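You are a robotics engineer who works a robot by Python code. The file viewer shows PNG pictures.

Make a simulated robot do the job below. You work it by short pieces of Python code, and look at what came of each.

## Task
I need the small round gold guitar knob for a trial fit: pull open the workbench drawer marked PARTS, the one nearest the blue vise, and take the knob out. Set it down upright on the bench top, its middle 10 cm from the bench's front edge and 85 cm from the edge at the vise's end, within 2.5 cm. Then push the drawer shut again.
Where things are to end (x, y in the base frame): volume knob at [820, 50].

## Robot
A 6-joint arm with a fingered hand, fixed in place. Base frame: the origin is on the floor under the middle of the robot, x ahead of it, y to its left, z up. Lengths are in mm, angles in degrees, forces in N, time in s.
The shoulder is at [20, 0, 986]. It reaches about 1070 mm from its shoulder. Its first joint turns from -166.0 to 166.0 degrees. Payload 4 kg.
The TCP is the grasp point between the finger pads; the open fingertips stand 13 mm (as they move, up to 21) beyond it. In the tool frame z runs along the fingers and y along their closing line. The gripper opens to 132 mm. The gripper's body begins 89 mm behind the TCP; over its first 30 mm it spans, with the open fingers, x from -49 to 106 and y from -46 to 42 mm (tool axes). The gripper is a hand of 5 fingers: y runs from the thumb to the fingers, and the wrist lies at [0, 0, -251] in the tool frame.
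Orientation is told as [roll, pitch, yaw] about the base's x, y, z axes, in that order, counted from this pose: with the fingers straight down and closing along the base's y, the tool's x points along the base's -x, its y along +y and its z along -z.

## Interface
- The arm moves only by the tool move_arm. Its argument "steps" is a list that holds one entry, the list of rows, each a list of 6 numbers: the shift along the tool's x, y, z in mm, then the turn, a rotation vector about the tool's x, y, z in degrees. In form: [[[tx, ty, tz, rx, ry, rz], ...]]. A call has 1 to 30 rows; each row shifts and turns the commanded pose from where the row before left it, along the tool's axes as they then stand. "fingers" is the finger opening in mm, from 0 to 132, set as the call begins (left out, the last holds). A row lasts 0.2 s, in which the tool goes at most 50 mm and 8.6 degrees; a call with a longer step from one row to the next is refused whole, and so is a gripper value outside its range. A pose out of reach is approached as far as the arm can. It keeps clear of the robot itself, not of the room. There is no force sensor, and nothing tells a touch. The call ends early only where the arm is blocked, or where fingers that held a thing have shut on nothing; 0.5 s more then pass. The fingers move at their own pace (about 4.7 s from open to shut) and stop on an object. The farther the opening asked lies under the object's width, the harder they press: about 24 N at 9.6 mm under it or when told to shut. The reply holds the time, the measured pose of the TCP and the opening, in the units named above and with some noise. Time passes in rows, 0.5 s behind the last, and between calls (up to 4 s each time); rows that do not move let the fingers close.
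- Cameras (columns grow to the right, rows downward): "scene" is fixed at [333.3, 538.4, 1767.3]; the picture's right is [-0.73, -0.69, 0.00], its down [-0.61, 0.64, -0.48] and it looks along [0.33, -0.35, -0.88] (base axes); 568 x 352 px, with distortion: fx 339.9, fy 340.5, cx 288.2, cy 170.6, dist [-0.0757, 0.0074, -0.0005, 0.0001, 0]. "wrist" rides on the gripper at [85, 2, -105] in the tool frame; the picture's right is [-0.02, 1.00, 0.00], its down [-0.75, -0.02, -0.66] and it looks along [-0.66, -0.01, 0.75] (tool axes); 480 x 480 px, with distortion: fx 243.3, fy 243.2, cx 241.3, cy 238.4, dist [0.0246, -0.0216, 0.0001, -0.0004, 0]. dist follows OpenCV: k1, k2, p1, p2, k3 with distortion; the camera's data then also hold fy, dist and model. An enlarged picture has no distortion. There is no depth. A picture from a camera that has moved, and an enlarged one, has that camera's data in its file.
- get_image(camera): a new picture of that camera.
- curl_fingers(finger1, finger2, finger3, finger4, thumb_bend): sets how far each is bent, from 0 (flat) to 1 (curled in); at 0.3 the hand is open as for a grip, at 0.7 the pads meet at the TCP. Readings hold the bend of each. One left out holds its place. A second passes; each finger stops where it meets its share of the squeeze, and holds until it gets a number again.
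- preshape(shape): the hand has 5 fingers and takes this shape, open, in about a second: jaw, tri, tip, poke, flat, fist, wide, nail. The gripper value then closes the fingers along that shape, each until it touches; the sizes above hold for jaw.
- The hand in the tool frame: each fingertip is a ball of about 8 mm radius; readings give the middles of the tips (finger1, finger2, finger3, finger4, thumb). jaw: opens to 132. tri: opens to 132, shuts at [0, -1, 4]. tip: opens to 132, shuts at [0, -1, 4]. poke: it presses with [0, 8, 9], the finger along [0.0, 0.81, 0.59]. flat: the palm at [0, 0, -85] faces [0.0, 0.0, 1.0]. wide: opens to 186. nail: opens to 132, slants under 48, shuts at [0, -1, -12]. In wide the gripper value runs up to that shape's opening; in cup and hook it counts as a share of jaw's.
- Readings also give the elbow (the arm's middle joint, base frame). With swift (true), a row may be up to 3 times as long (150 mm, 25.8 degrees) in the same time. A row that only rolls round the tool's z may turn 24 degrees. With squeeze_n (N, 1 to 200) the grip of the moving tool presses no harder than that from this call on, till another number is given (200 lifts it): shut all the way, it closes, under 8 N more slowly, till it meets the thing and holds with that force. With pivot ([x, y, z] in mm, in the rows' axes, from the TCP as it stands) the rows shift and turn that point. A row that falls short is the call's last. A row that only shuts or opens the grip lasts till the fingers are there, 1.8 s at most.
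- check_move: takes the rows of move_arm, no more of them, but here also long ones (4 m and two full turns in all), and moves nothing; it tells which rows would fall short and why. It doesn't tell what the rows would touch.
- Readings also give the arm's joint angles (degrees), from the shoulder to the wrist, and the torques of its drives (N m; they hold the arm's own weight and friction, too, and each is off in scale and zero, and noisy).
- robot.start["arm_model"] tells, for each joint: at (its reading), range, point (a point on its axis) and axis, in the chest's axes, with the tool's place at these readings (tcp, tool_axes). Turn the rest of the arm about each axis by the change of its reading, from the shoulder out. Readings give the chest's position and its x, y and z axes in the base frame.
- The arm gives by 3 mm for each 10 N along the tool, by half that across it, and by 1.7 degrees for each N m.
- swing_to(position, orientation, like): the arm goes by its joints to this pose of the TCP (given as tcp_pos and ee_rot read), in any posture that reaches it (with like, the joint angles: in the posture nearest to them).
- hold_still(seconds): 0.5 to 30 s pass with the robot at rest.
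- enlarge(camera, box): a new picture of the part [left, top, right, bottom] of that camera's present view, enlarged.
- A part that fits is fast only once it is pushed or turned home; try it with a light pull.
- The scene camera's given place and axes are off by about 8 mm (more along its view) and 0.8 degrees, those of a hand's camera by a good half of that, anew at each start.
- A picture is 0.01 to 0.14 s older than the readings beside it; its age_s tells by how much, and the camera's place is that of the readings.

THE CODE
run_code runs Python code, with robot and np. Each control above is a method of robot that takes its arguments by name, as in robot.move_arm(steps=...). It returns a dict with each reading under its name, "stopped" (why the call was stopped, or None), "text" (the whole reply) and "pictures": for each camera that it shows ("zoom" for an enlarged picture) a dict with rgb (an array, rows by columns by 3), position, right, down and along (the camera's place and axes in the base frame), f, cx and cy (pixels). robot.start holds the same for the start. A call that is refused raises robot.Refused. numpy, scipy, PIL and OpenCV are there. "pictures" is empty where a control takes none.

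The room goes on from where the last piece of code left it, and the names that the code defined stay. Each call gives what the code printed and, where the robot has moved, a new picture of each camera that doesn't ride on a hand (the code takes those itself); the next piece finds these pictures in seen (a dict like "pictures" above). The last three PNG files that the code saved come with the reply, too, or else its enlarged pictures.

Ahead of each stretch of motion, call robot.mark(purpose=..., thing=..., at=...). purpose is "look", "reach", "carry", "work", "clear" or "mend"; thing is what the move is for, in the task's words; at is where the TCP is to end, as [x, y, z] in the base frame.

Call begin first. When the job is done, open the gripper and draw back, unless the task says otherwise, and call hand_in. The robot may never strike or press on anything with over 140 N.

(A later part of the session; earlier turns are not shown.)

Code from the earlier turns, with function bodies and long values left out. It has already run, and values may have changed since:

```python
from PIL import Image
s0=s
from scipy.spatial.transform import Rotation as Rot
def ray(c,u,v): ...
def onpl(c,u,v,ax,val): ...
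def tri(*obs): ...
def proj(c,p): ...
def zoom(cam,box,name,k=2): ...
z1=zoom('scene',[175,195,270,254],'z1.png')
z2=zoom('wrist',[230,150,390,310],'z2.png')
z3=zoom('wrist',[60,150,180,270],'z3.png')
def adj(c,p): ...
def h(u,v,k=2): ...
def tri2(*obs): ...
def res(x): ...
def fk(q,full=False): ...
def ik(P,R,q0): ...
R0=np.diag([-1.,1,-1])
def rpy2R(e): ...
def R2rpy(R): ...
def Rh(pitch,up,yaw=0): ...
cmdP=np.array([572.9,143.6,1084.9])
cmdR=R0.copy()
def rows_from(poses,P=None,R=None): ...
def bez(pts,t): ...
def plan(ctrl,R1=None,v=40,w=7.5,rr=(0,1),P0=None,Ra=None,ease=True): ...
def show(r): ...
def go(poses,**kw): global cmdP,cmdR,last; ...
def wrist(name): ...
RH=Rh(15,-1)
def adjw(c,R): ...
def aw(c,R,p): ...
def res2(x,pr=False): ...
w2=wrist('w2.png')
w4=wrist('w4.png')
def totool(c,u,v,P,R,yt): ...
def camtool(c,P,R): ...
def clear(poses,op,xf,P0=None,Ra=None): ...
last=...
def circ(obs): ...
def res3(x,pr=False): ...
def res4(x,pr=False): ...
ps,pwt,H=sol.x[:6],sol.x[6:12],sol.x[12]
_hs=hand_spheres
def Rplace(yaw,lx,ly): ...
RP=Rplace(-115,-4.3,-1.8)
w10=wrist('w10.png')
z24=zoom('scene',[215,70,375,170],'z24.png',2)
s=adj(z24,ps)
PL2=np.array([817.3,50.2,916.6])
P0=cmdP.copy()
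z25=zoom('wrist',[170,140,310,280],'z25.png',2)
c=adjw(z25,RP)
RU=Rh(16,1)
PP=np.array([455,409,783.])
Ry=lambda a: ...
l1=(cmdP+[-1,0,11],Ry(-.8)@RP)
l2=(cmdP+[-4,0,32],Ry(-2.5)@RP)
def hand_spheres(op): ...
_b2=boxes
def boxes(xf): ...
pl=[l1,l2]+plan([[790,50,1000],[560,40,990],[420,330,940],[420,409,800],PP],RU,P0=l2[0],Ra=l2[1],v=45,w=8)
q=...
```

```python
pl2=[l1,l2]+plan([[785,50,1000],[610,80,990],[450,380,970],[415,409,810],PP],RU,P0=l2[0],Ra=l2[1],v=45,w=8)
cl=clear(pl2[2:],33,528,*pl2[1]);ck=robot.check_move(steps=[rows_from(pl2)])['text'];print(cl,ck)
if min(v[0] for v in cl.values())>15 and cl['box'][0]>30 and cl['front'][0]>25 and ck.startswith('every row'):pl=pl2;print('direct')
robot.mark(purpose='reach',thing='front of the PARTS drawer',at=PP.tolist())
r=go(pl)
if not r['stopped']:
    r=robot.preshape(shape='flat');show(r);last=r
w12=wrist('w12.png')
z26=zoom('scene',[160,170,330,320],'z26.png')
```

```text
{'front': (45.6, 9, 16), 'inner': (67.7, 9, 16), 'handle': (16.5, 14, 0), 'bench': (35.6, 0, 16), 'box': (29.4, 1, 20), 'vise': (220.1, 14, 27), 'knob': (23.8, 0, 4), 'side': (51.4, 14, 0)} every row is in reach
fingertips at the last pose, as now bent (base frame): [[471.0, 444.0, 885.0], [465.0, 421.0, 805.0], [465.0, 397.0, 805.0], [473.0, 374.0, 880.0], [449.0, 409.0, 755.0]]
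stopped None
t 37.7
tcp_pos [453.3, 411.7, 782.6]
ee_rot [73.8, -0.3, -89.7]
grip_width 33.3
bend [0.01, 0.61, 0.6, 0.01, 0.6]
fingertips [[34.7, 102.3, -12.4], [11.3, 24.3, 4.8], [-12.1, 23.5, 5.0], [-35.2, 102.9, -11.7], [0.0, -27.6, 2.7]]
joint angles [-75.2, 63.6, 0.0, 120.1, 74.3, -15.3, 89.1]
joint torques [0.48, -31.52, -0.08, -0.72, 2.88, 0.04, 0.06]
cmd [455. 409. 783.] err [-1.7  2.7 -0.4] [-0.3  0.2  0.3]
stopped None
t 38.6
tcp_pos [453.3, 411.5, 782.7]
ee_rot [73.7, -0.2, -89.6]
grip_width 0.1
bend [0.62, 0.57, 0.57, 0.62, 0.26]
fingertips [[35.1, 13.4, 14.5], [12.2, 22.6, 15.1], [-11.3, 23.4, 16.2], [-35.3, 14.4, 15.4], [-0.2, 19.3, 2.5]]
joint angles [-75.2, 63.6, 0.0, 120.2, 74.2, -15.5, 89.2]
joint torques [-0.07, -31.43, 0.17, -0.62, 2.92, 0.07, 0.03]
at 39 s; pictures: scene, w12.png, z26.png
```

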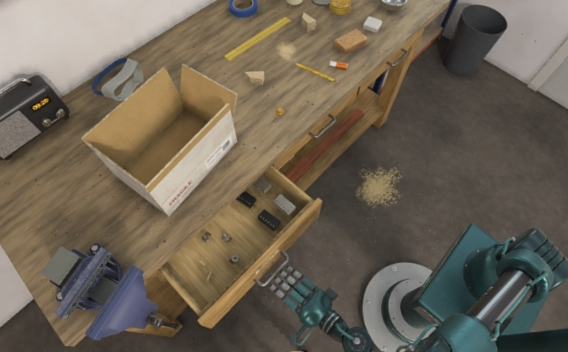

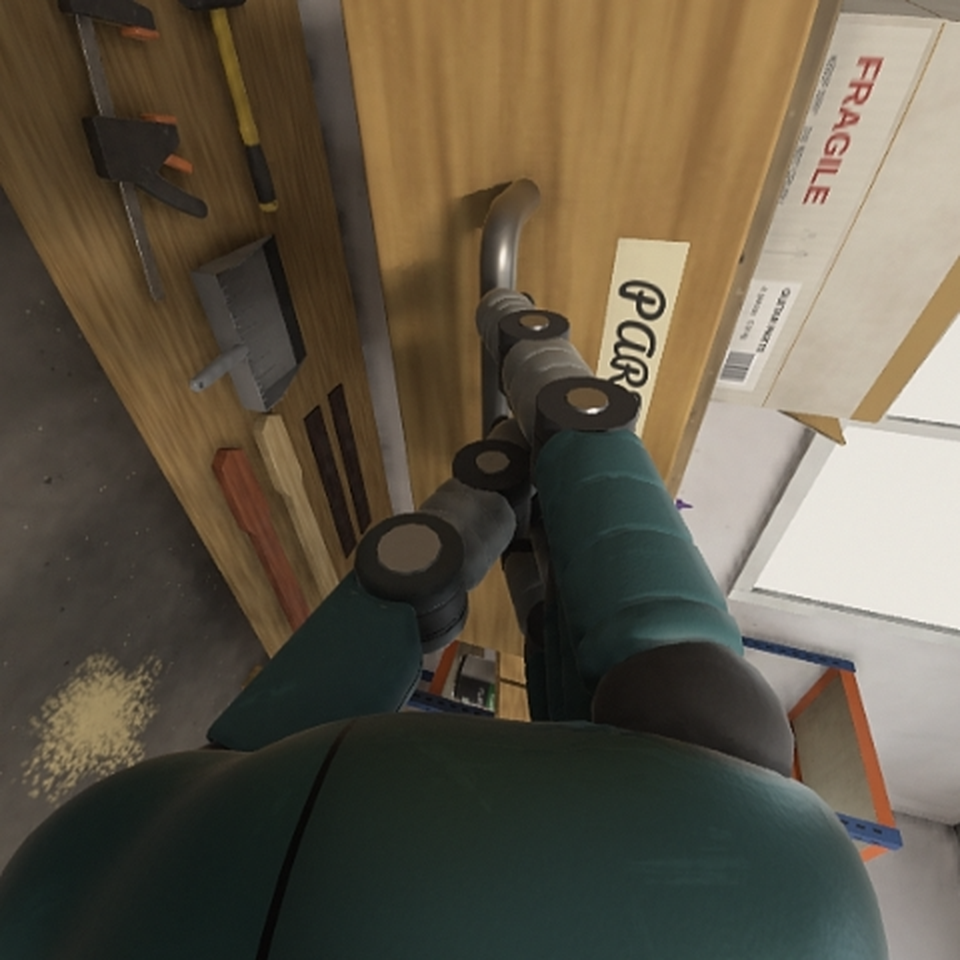

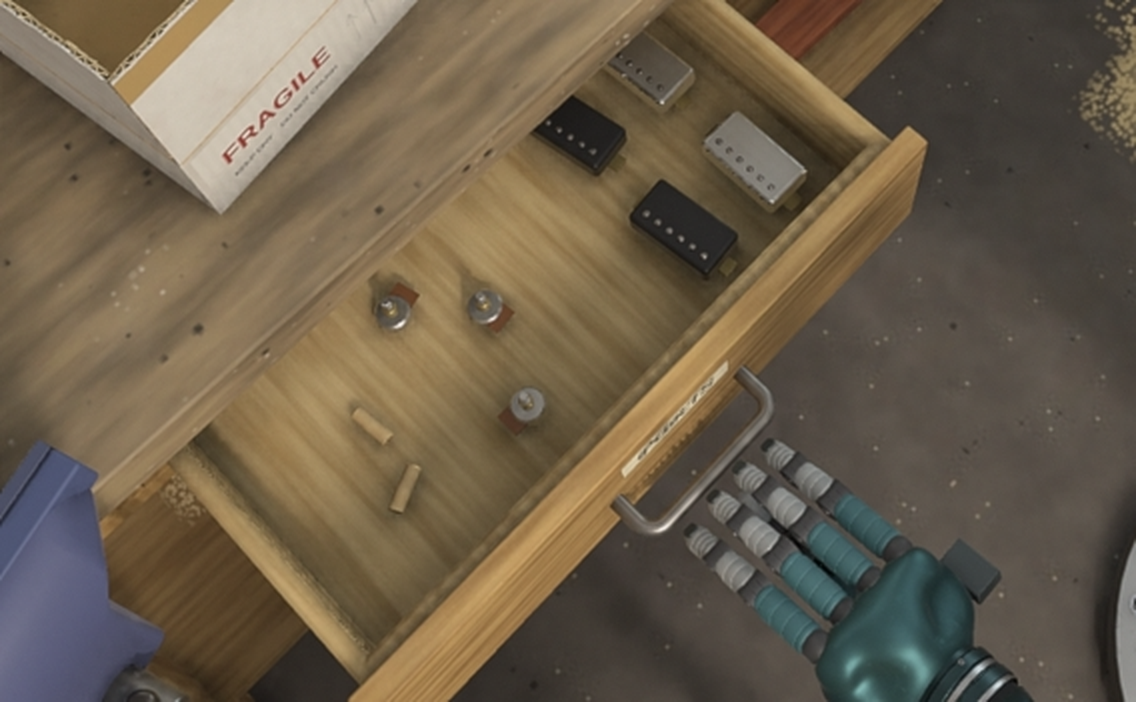

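```python
def barfit(obs):
    A=[];b=[]
    for c,u,v in obs:
        o,d=ray(c,u,v);n=np.array([d[2],-d[0]]);n/=np.linalg.norm(n);A.append(n);b.append(n@o[[0,2]])
    return np.linalg.lstsq(np.array(A),np.array(b),rcond=None)[0]
b_shut=barfit([(adjw(w2,RH),*h(453,400)),(adj(z1,ps),*h(603,330))])
b_now=barfit([(adjw(w12,RU),*h(499,272)),(adj(z26,ps),*h(716,470))])
print(b_shut,b_now,barfit([(adjw(w4,RH),*h(457,420)),(adj(z26,ps),*h(716,470))]))
print([RU@np.array(t) for t in last['fingertips']])
```

```text
[712.1 784.9] [494.3 784.9] [494.3 785.1]
[array([17.6, 35.1,  8.9]), array([20.7, 12.2, 17.6]), array([ 22. , -11.3,  18. ]), array([ 18.8, -35.3,   9.6]), array([ 7.7, -0.2, 17.9])]
at 39 s; pictures: none, as the robot has not moved
```

```python
xs=[456.5,461,468,480,498,520,542,564,586,608,629,648,662,671,677,680.5]
zs=[777]+[774.7]*(len(xs)-1)
robot.mark(purpose='work',thing='PARTS drawer',at=[680.5,407,774.7])
r=go([(np.array([x,407.,z]),RU) for x,z in zip(xs,zs)])
w13=wrist('w13.png')
z27=zoom('scene',[175,195,270,254],'z27.png')
z28=zoom('scene',[215,125,310,184],'z28.png')
```

```text
stopped None
t 42.3
tcp_pos [677.1, 406.1, 777.7]
ee_rot [74.4, 0.0, -90.3]
grip_width 0.1
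bend [0.66, 0.57, 0.58, 0.67, 0.35]
fingertips [[34.4, 3.2, 13.1], [11.8, 24.3, 15.3], [-12.4, 22.7, 14.8], [-35.7, 3.1, 13.1], [0.7, 20.9, -1.9]]
joint angles [-51.5, 66.5, 0.0, 93.7, 58.9, -28.1, 57.0]
joint torques [2.85, -31.87, 0.04, -2.59, 1.28, 0.26, -0.19]
cmd [680.5 407.  774.7] err [-3.4 -0.9  3. ] [-0.  -0.4 -0.3]
at 43 s; pictures: scene, w13.png, z27.png, z28.png
```

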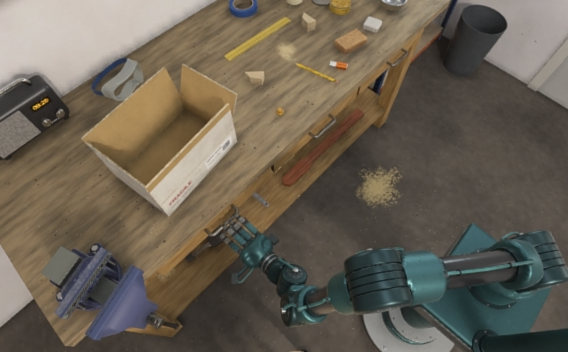

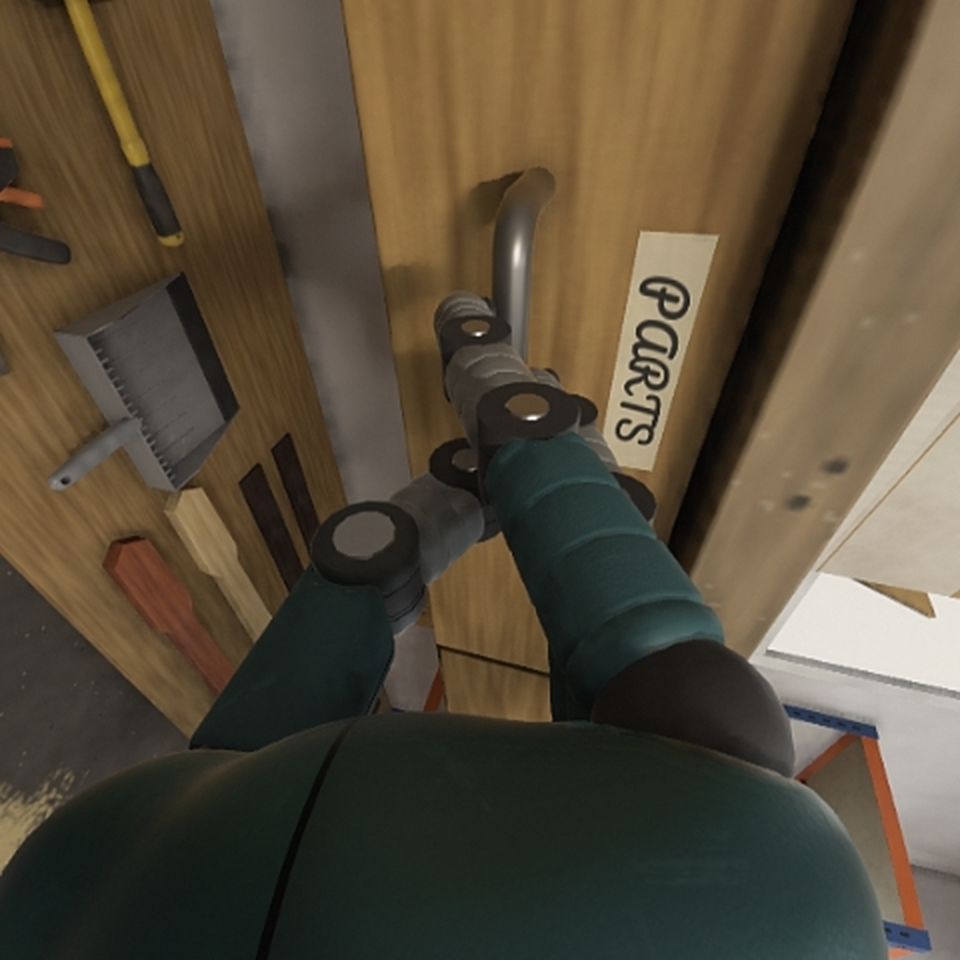

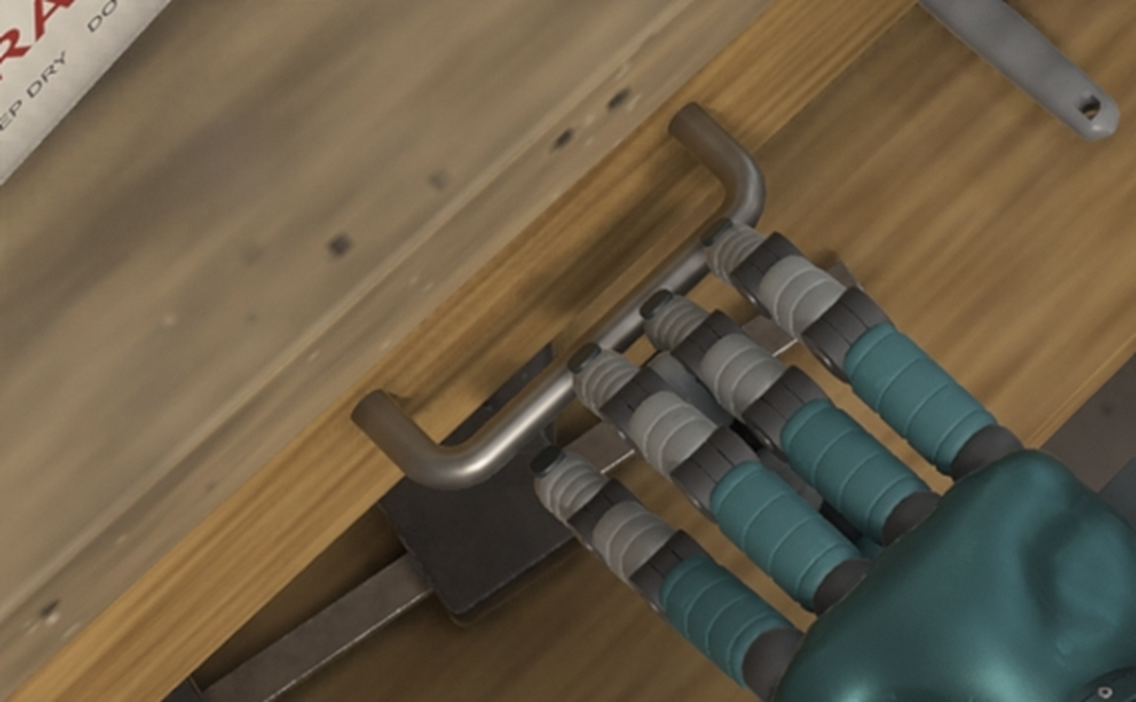

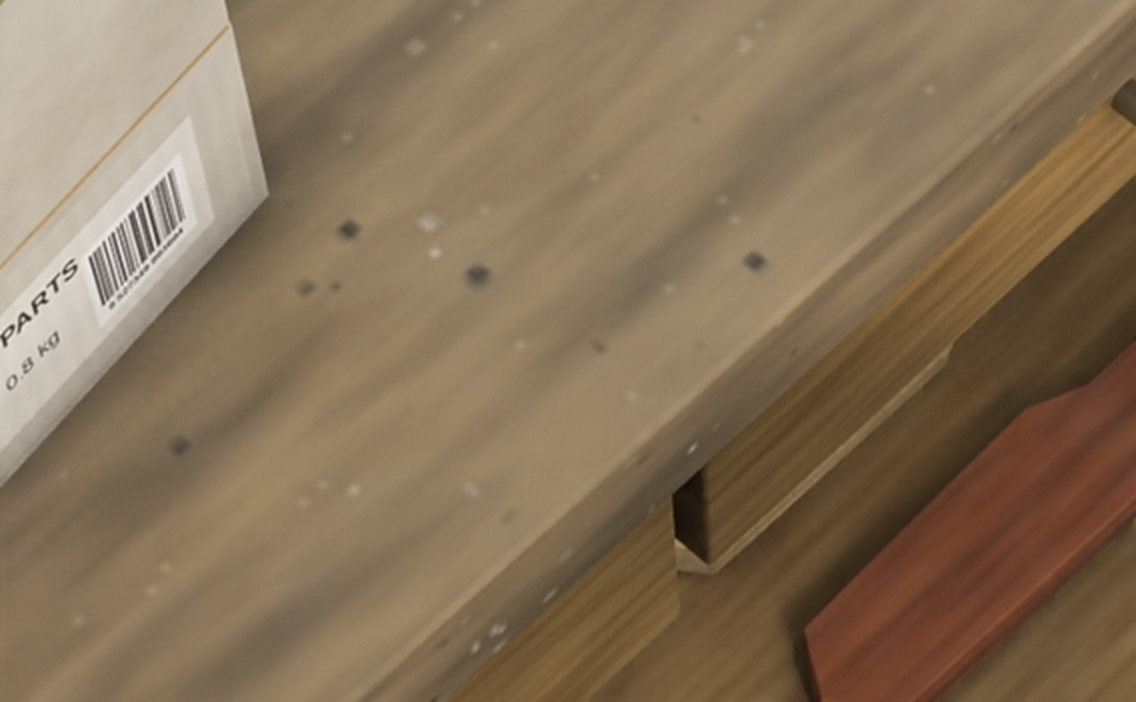

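```python
s=adj(z1,ps);print(onpl(s,*h(675,105),2,785)-onpl(s,*h(686,116),2,785))
robot.mark(purpose='work',thing='PARTS drawer',at=[688,407,773])
r=go([(np.array([684.5,407,773.7]),RU),(np.array([688,407,773.]),RU)])
z29=zoom('scene',[175,195,270,254],'z29.png')
def pair(a,b,box,name,k=5):
    l,t,rr,bb=box;im=np.hstack([a['rgb'][t:bb,l:rr],b['rgb'][t:bb,l:rr]]);Image.fromarray(im).resize((im.shape[1]*k,im.shape[0]*k),Image.LANCZOS).save(name)
pair(z1,z29,(150,160,270,260),'cmp.png')
```

```text
[ 4.5 -0.1  0. ]
stopped None
t 43.7
tcp_pos [683.6, 407.5, 777.1]
ee_rot [74.6, -0.4, -90.6]
grip_width 0.1
bend [0.67, 0.56, 0.55, 0.6, 0.35]
fingertips [[34.4, 3.2, 13.1], [11.4, 22.9, 16.2], [-12.0, 22.9, 15.9], [-34.6, 15.4, 14.0], [0.5, 17.8, -1.0]]
joint angles [-51.2, 67.1, 0.0, 92.2, 59.0, -27.6, 55.7]
joint torques [2.86, -31.48, 0.29, -5.81, 0.19, -0.72, 0.09]
cmd [688. 407. 773.] err [-4.4  0.5  4.1] [-0.4 -0.6 -0.6]
at 44 s; pictures: scene, z29.png, cmp.png
```

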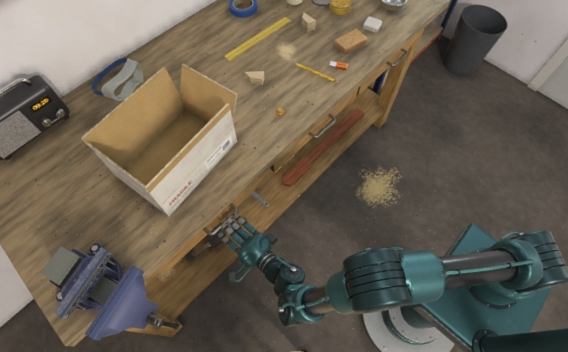

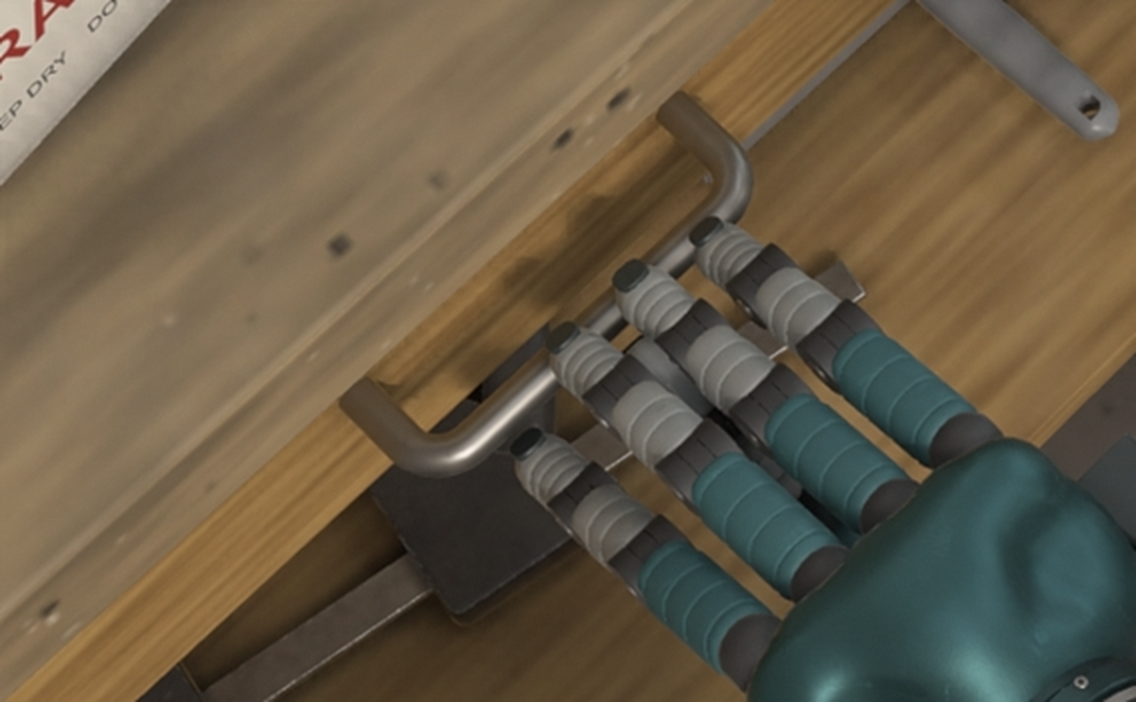

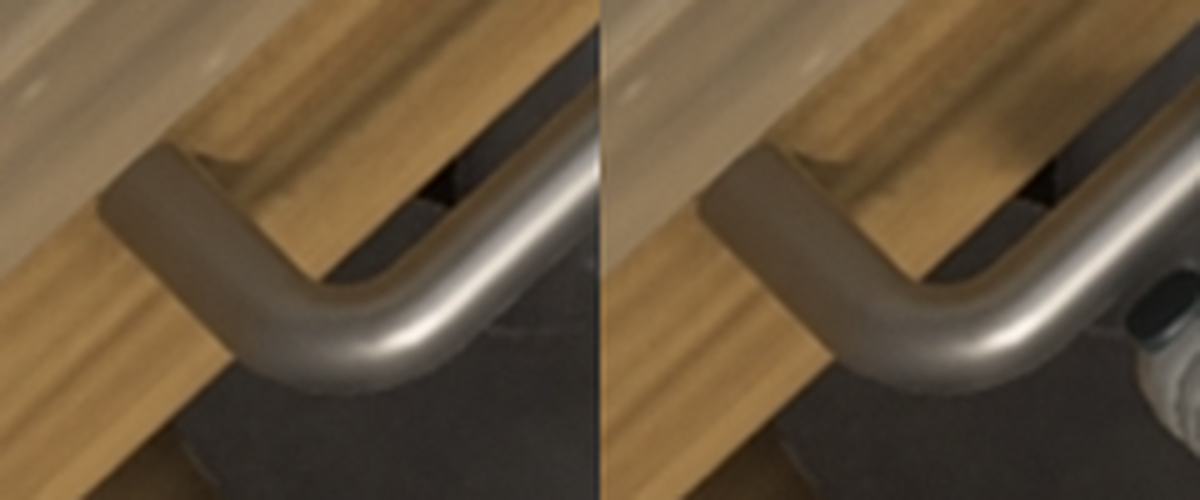

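```python
E=np.array([575,407,825.]);P1=cmdP+[-9,0,9]
robot.mark(purpose='clear',thing='PARTS drawer',at=E.tolist())
r=go([(P1,RU)]+plan([E],RU,P0=P1,Ra=RU,v=35))
r=robot.preshape(shape='jaw');show(r)
z30=zoom('scene',[175,195,270,254],'z30.png')
pair(z1,z30,(150,30,400,260),'cmp.png',3)
z31=zoom('scene',[232,82,327,141],'z31.png')
sc=robot.get_image(camera='scene')['pictures']['scene']
Image.fromarray(np.vstack([s0['rgb'],sc['rgb']])).resize((1136,1408),Image.LANCZOS).save('both.png')
print('target px',(proj(adj(z31,ps),[820,50,903])+.5)*2)
```

```text
stopped None
t 45.4
tcp_pos [574.7, 406.7, 826.3]
ee_rot [74.1, -0.2, -89.8]
grip_width 0.1
bend [0.67, 0.56, 0.56, 0.65, 0.33]
fingertips [[34.4, 3.2, 13.1], [11.7, 24.8, 14.7], [-12.3, 24.6, 16.0], [-34.1, 8.7, 13.7], [0.0, 21.6, -1.7]]
joint angles [-61.1, 58.5, 0.0, 110.6, 66.9, -23.9, 69.8]
joint torques [-0.06, -32.23, 0.25, -3.52, 2.61, -0.25, -0.1]
cmd [575. 407. 825.] err [-0.3 -0.3  1.3] [-0.2 -0.1  0.2]
stopped None
t 46.3
tcp_pos [574.9, 406.9, 826.4]
ee_rot [74.1, -0.2, -89.8]
grip_width 132.3
bend [0.32, 0.3, 0.27, 0.32, 0.3]
fingertips [[34.9, 69.1, 7.6], [11.6, 71.6, 8.1], [-11.3, 74.5, 7.3], [-34.0, 70.6, 7.2], [0.6, -67.0, 7.7]]
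joint angles [-61.2, 58.6, 0.0, 110.5, 66.9, -23.8, 69.8]
joint torques [0.5, -32.71, 0.08, -3.09, 2.56, -0.35, -0.08]
target px [576.4 359.2]
at 46 s; pictures: scene, cmp.png, z31.png, both.png
```

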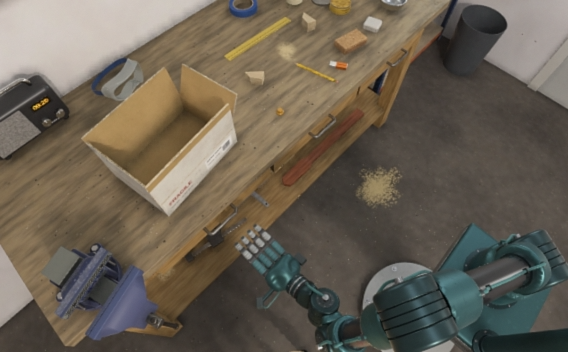

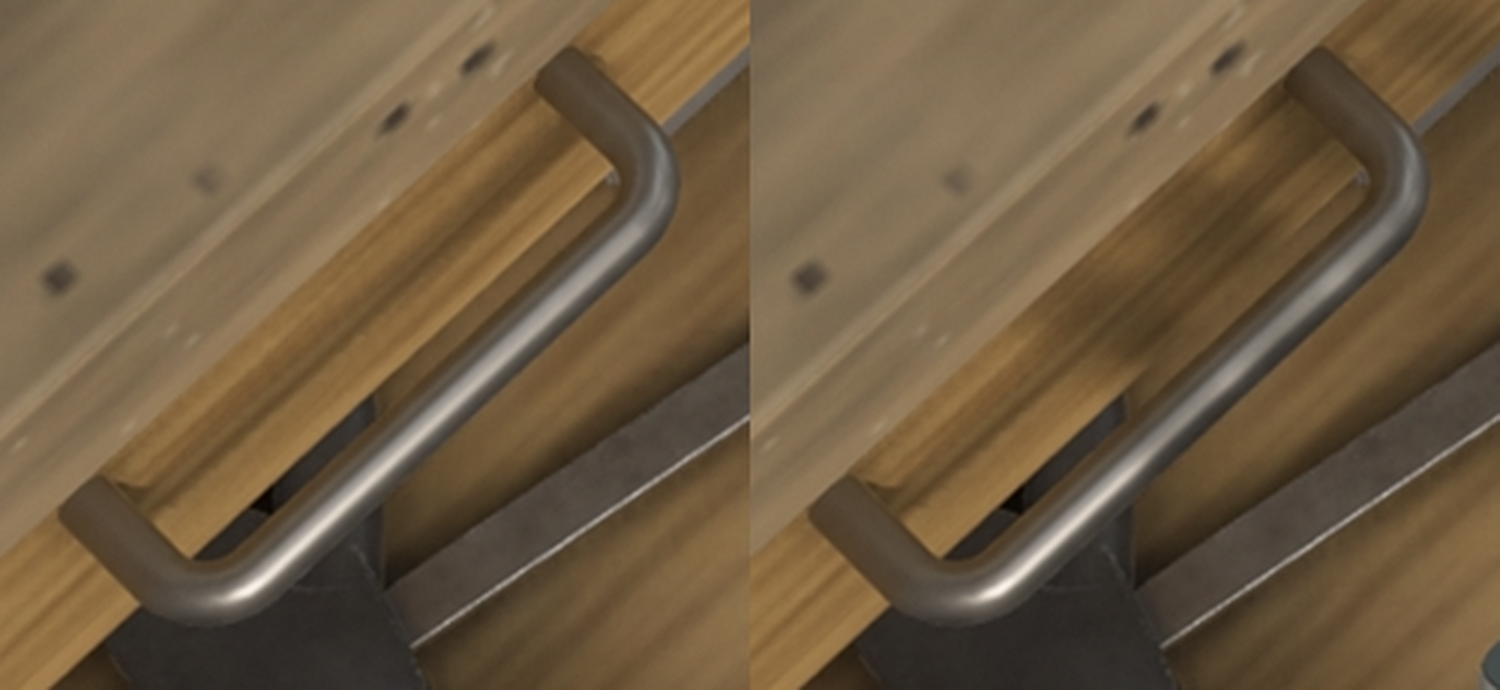

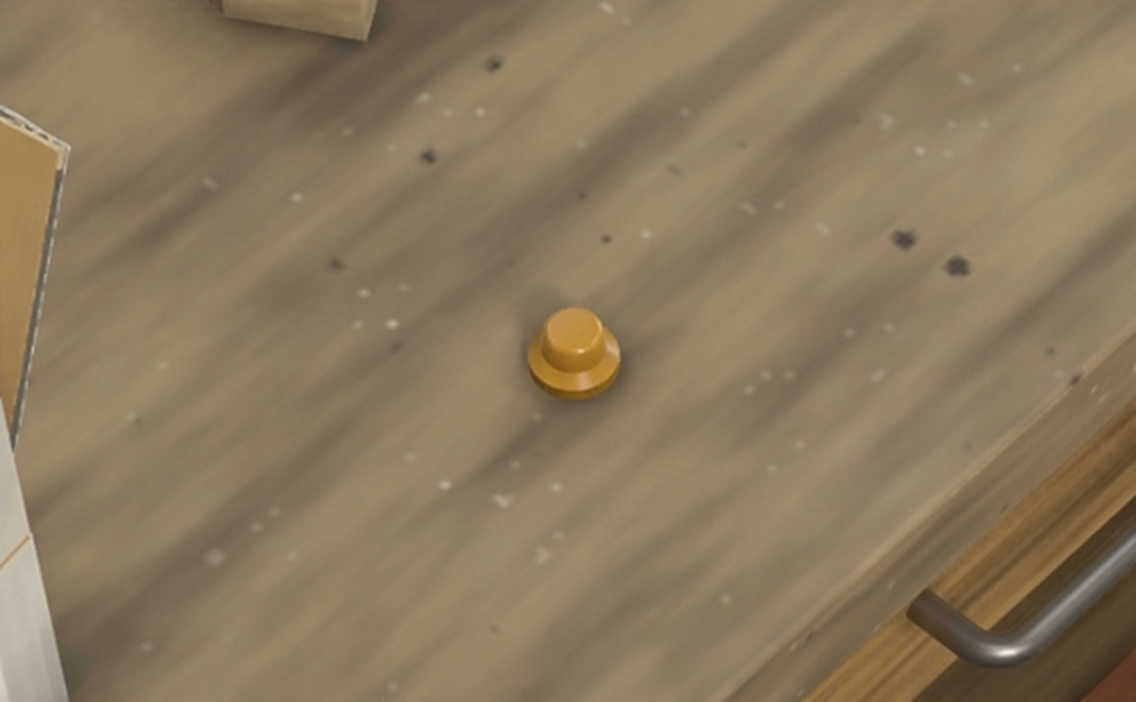

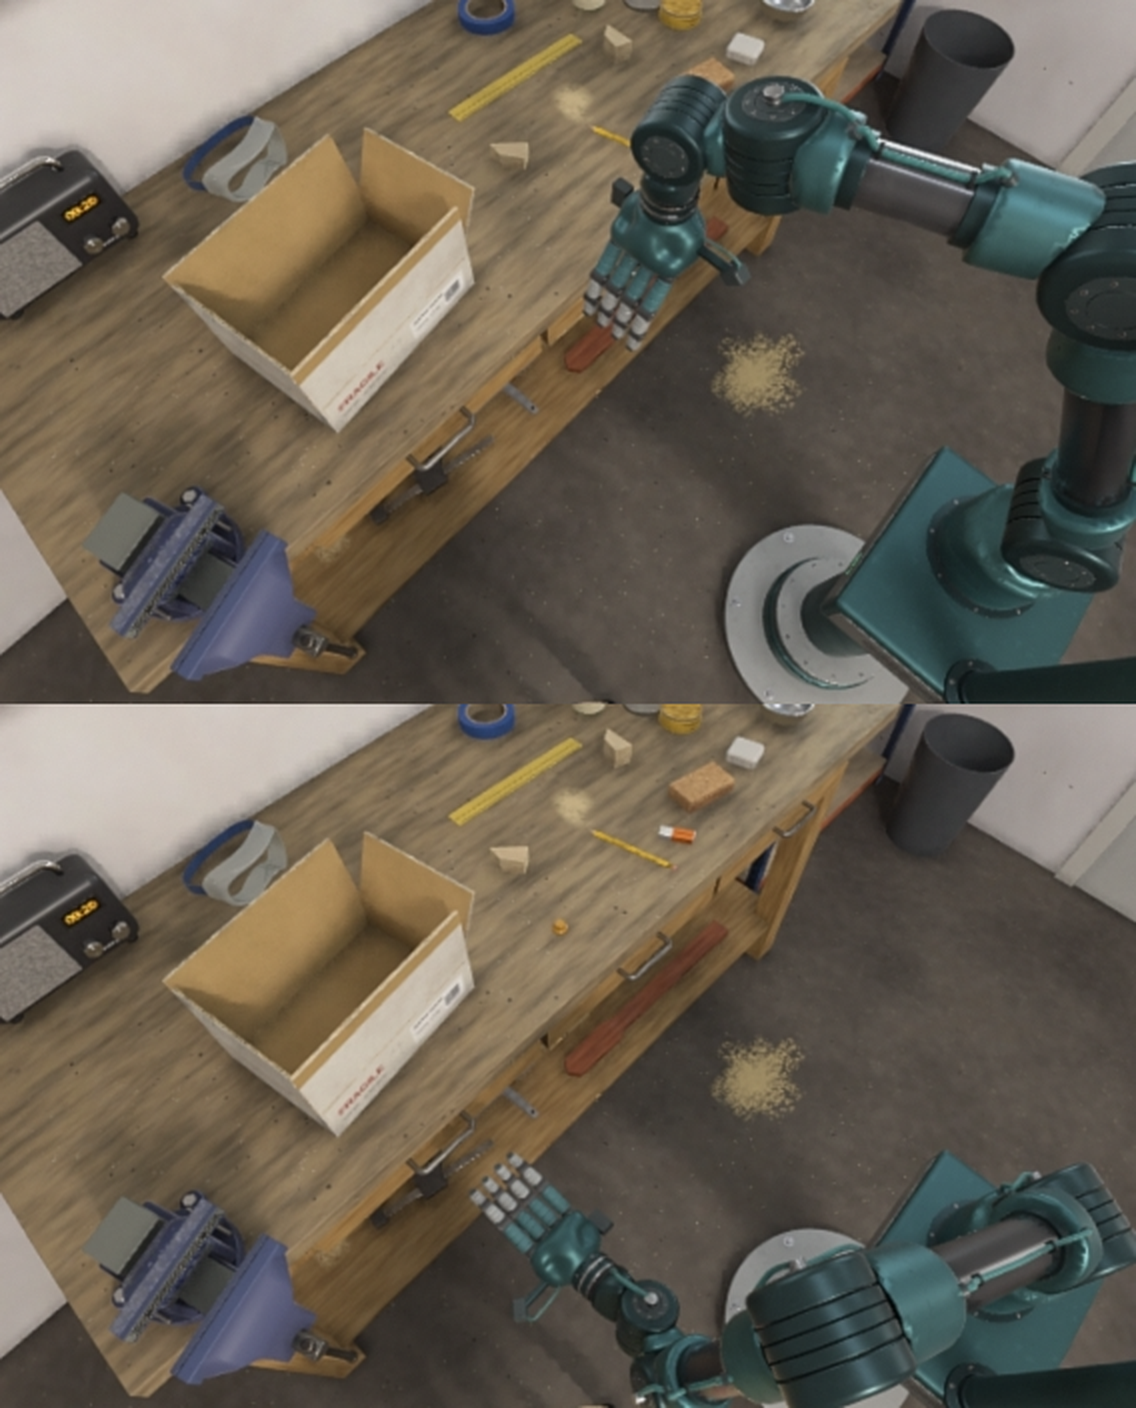

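Request:
hand_in()

```text
Handed in.
```

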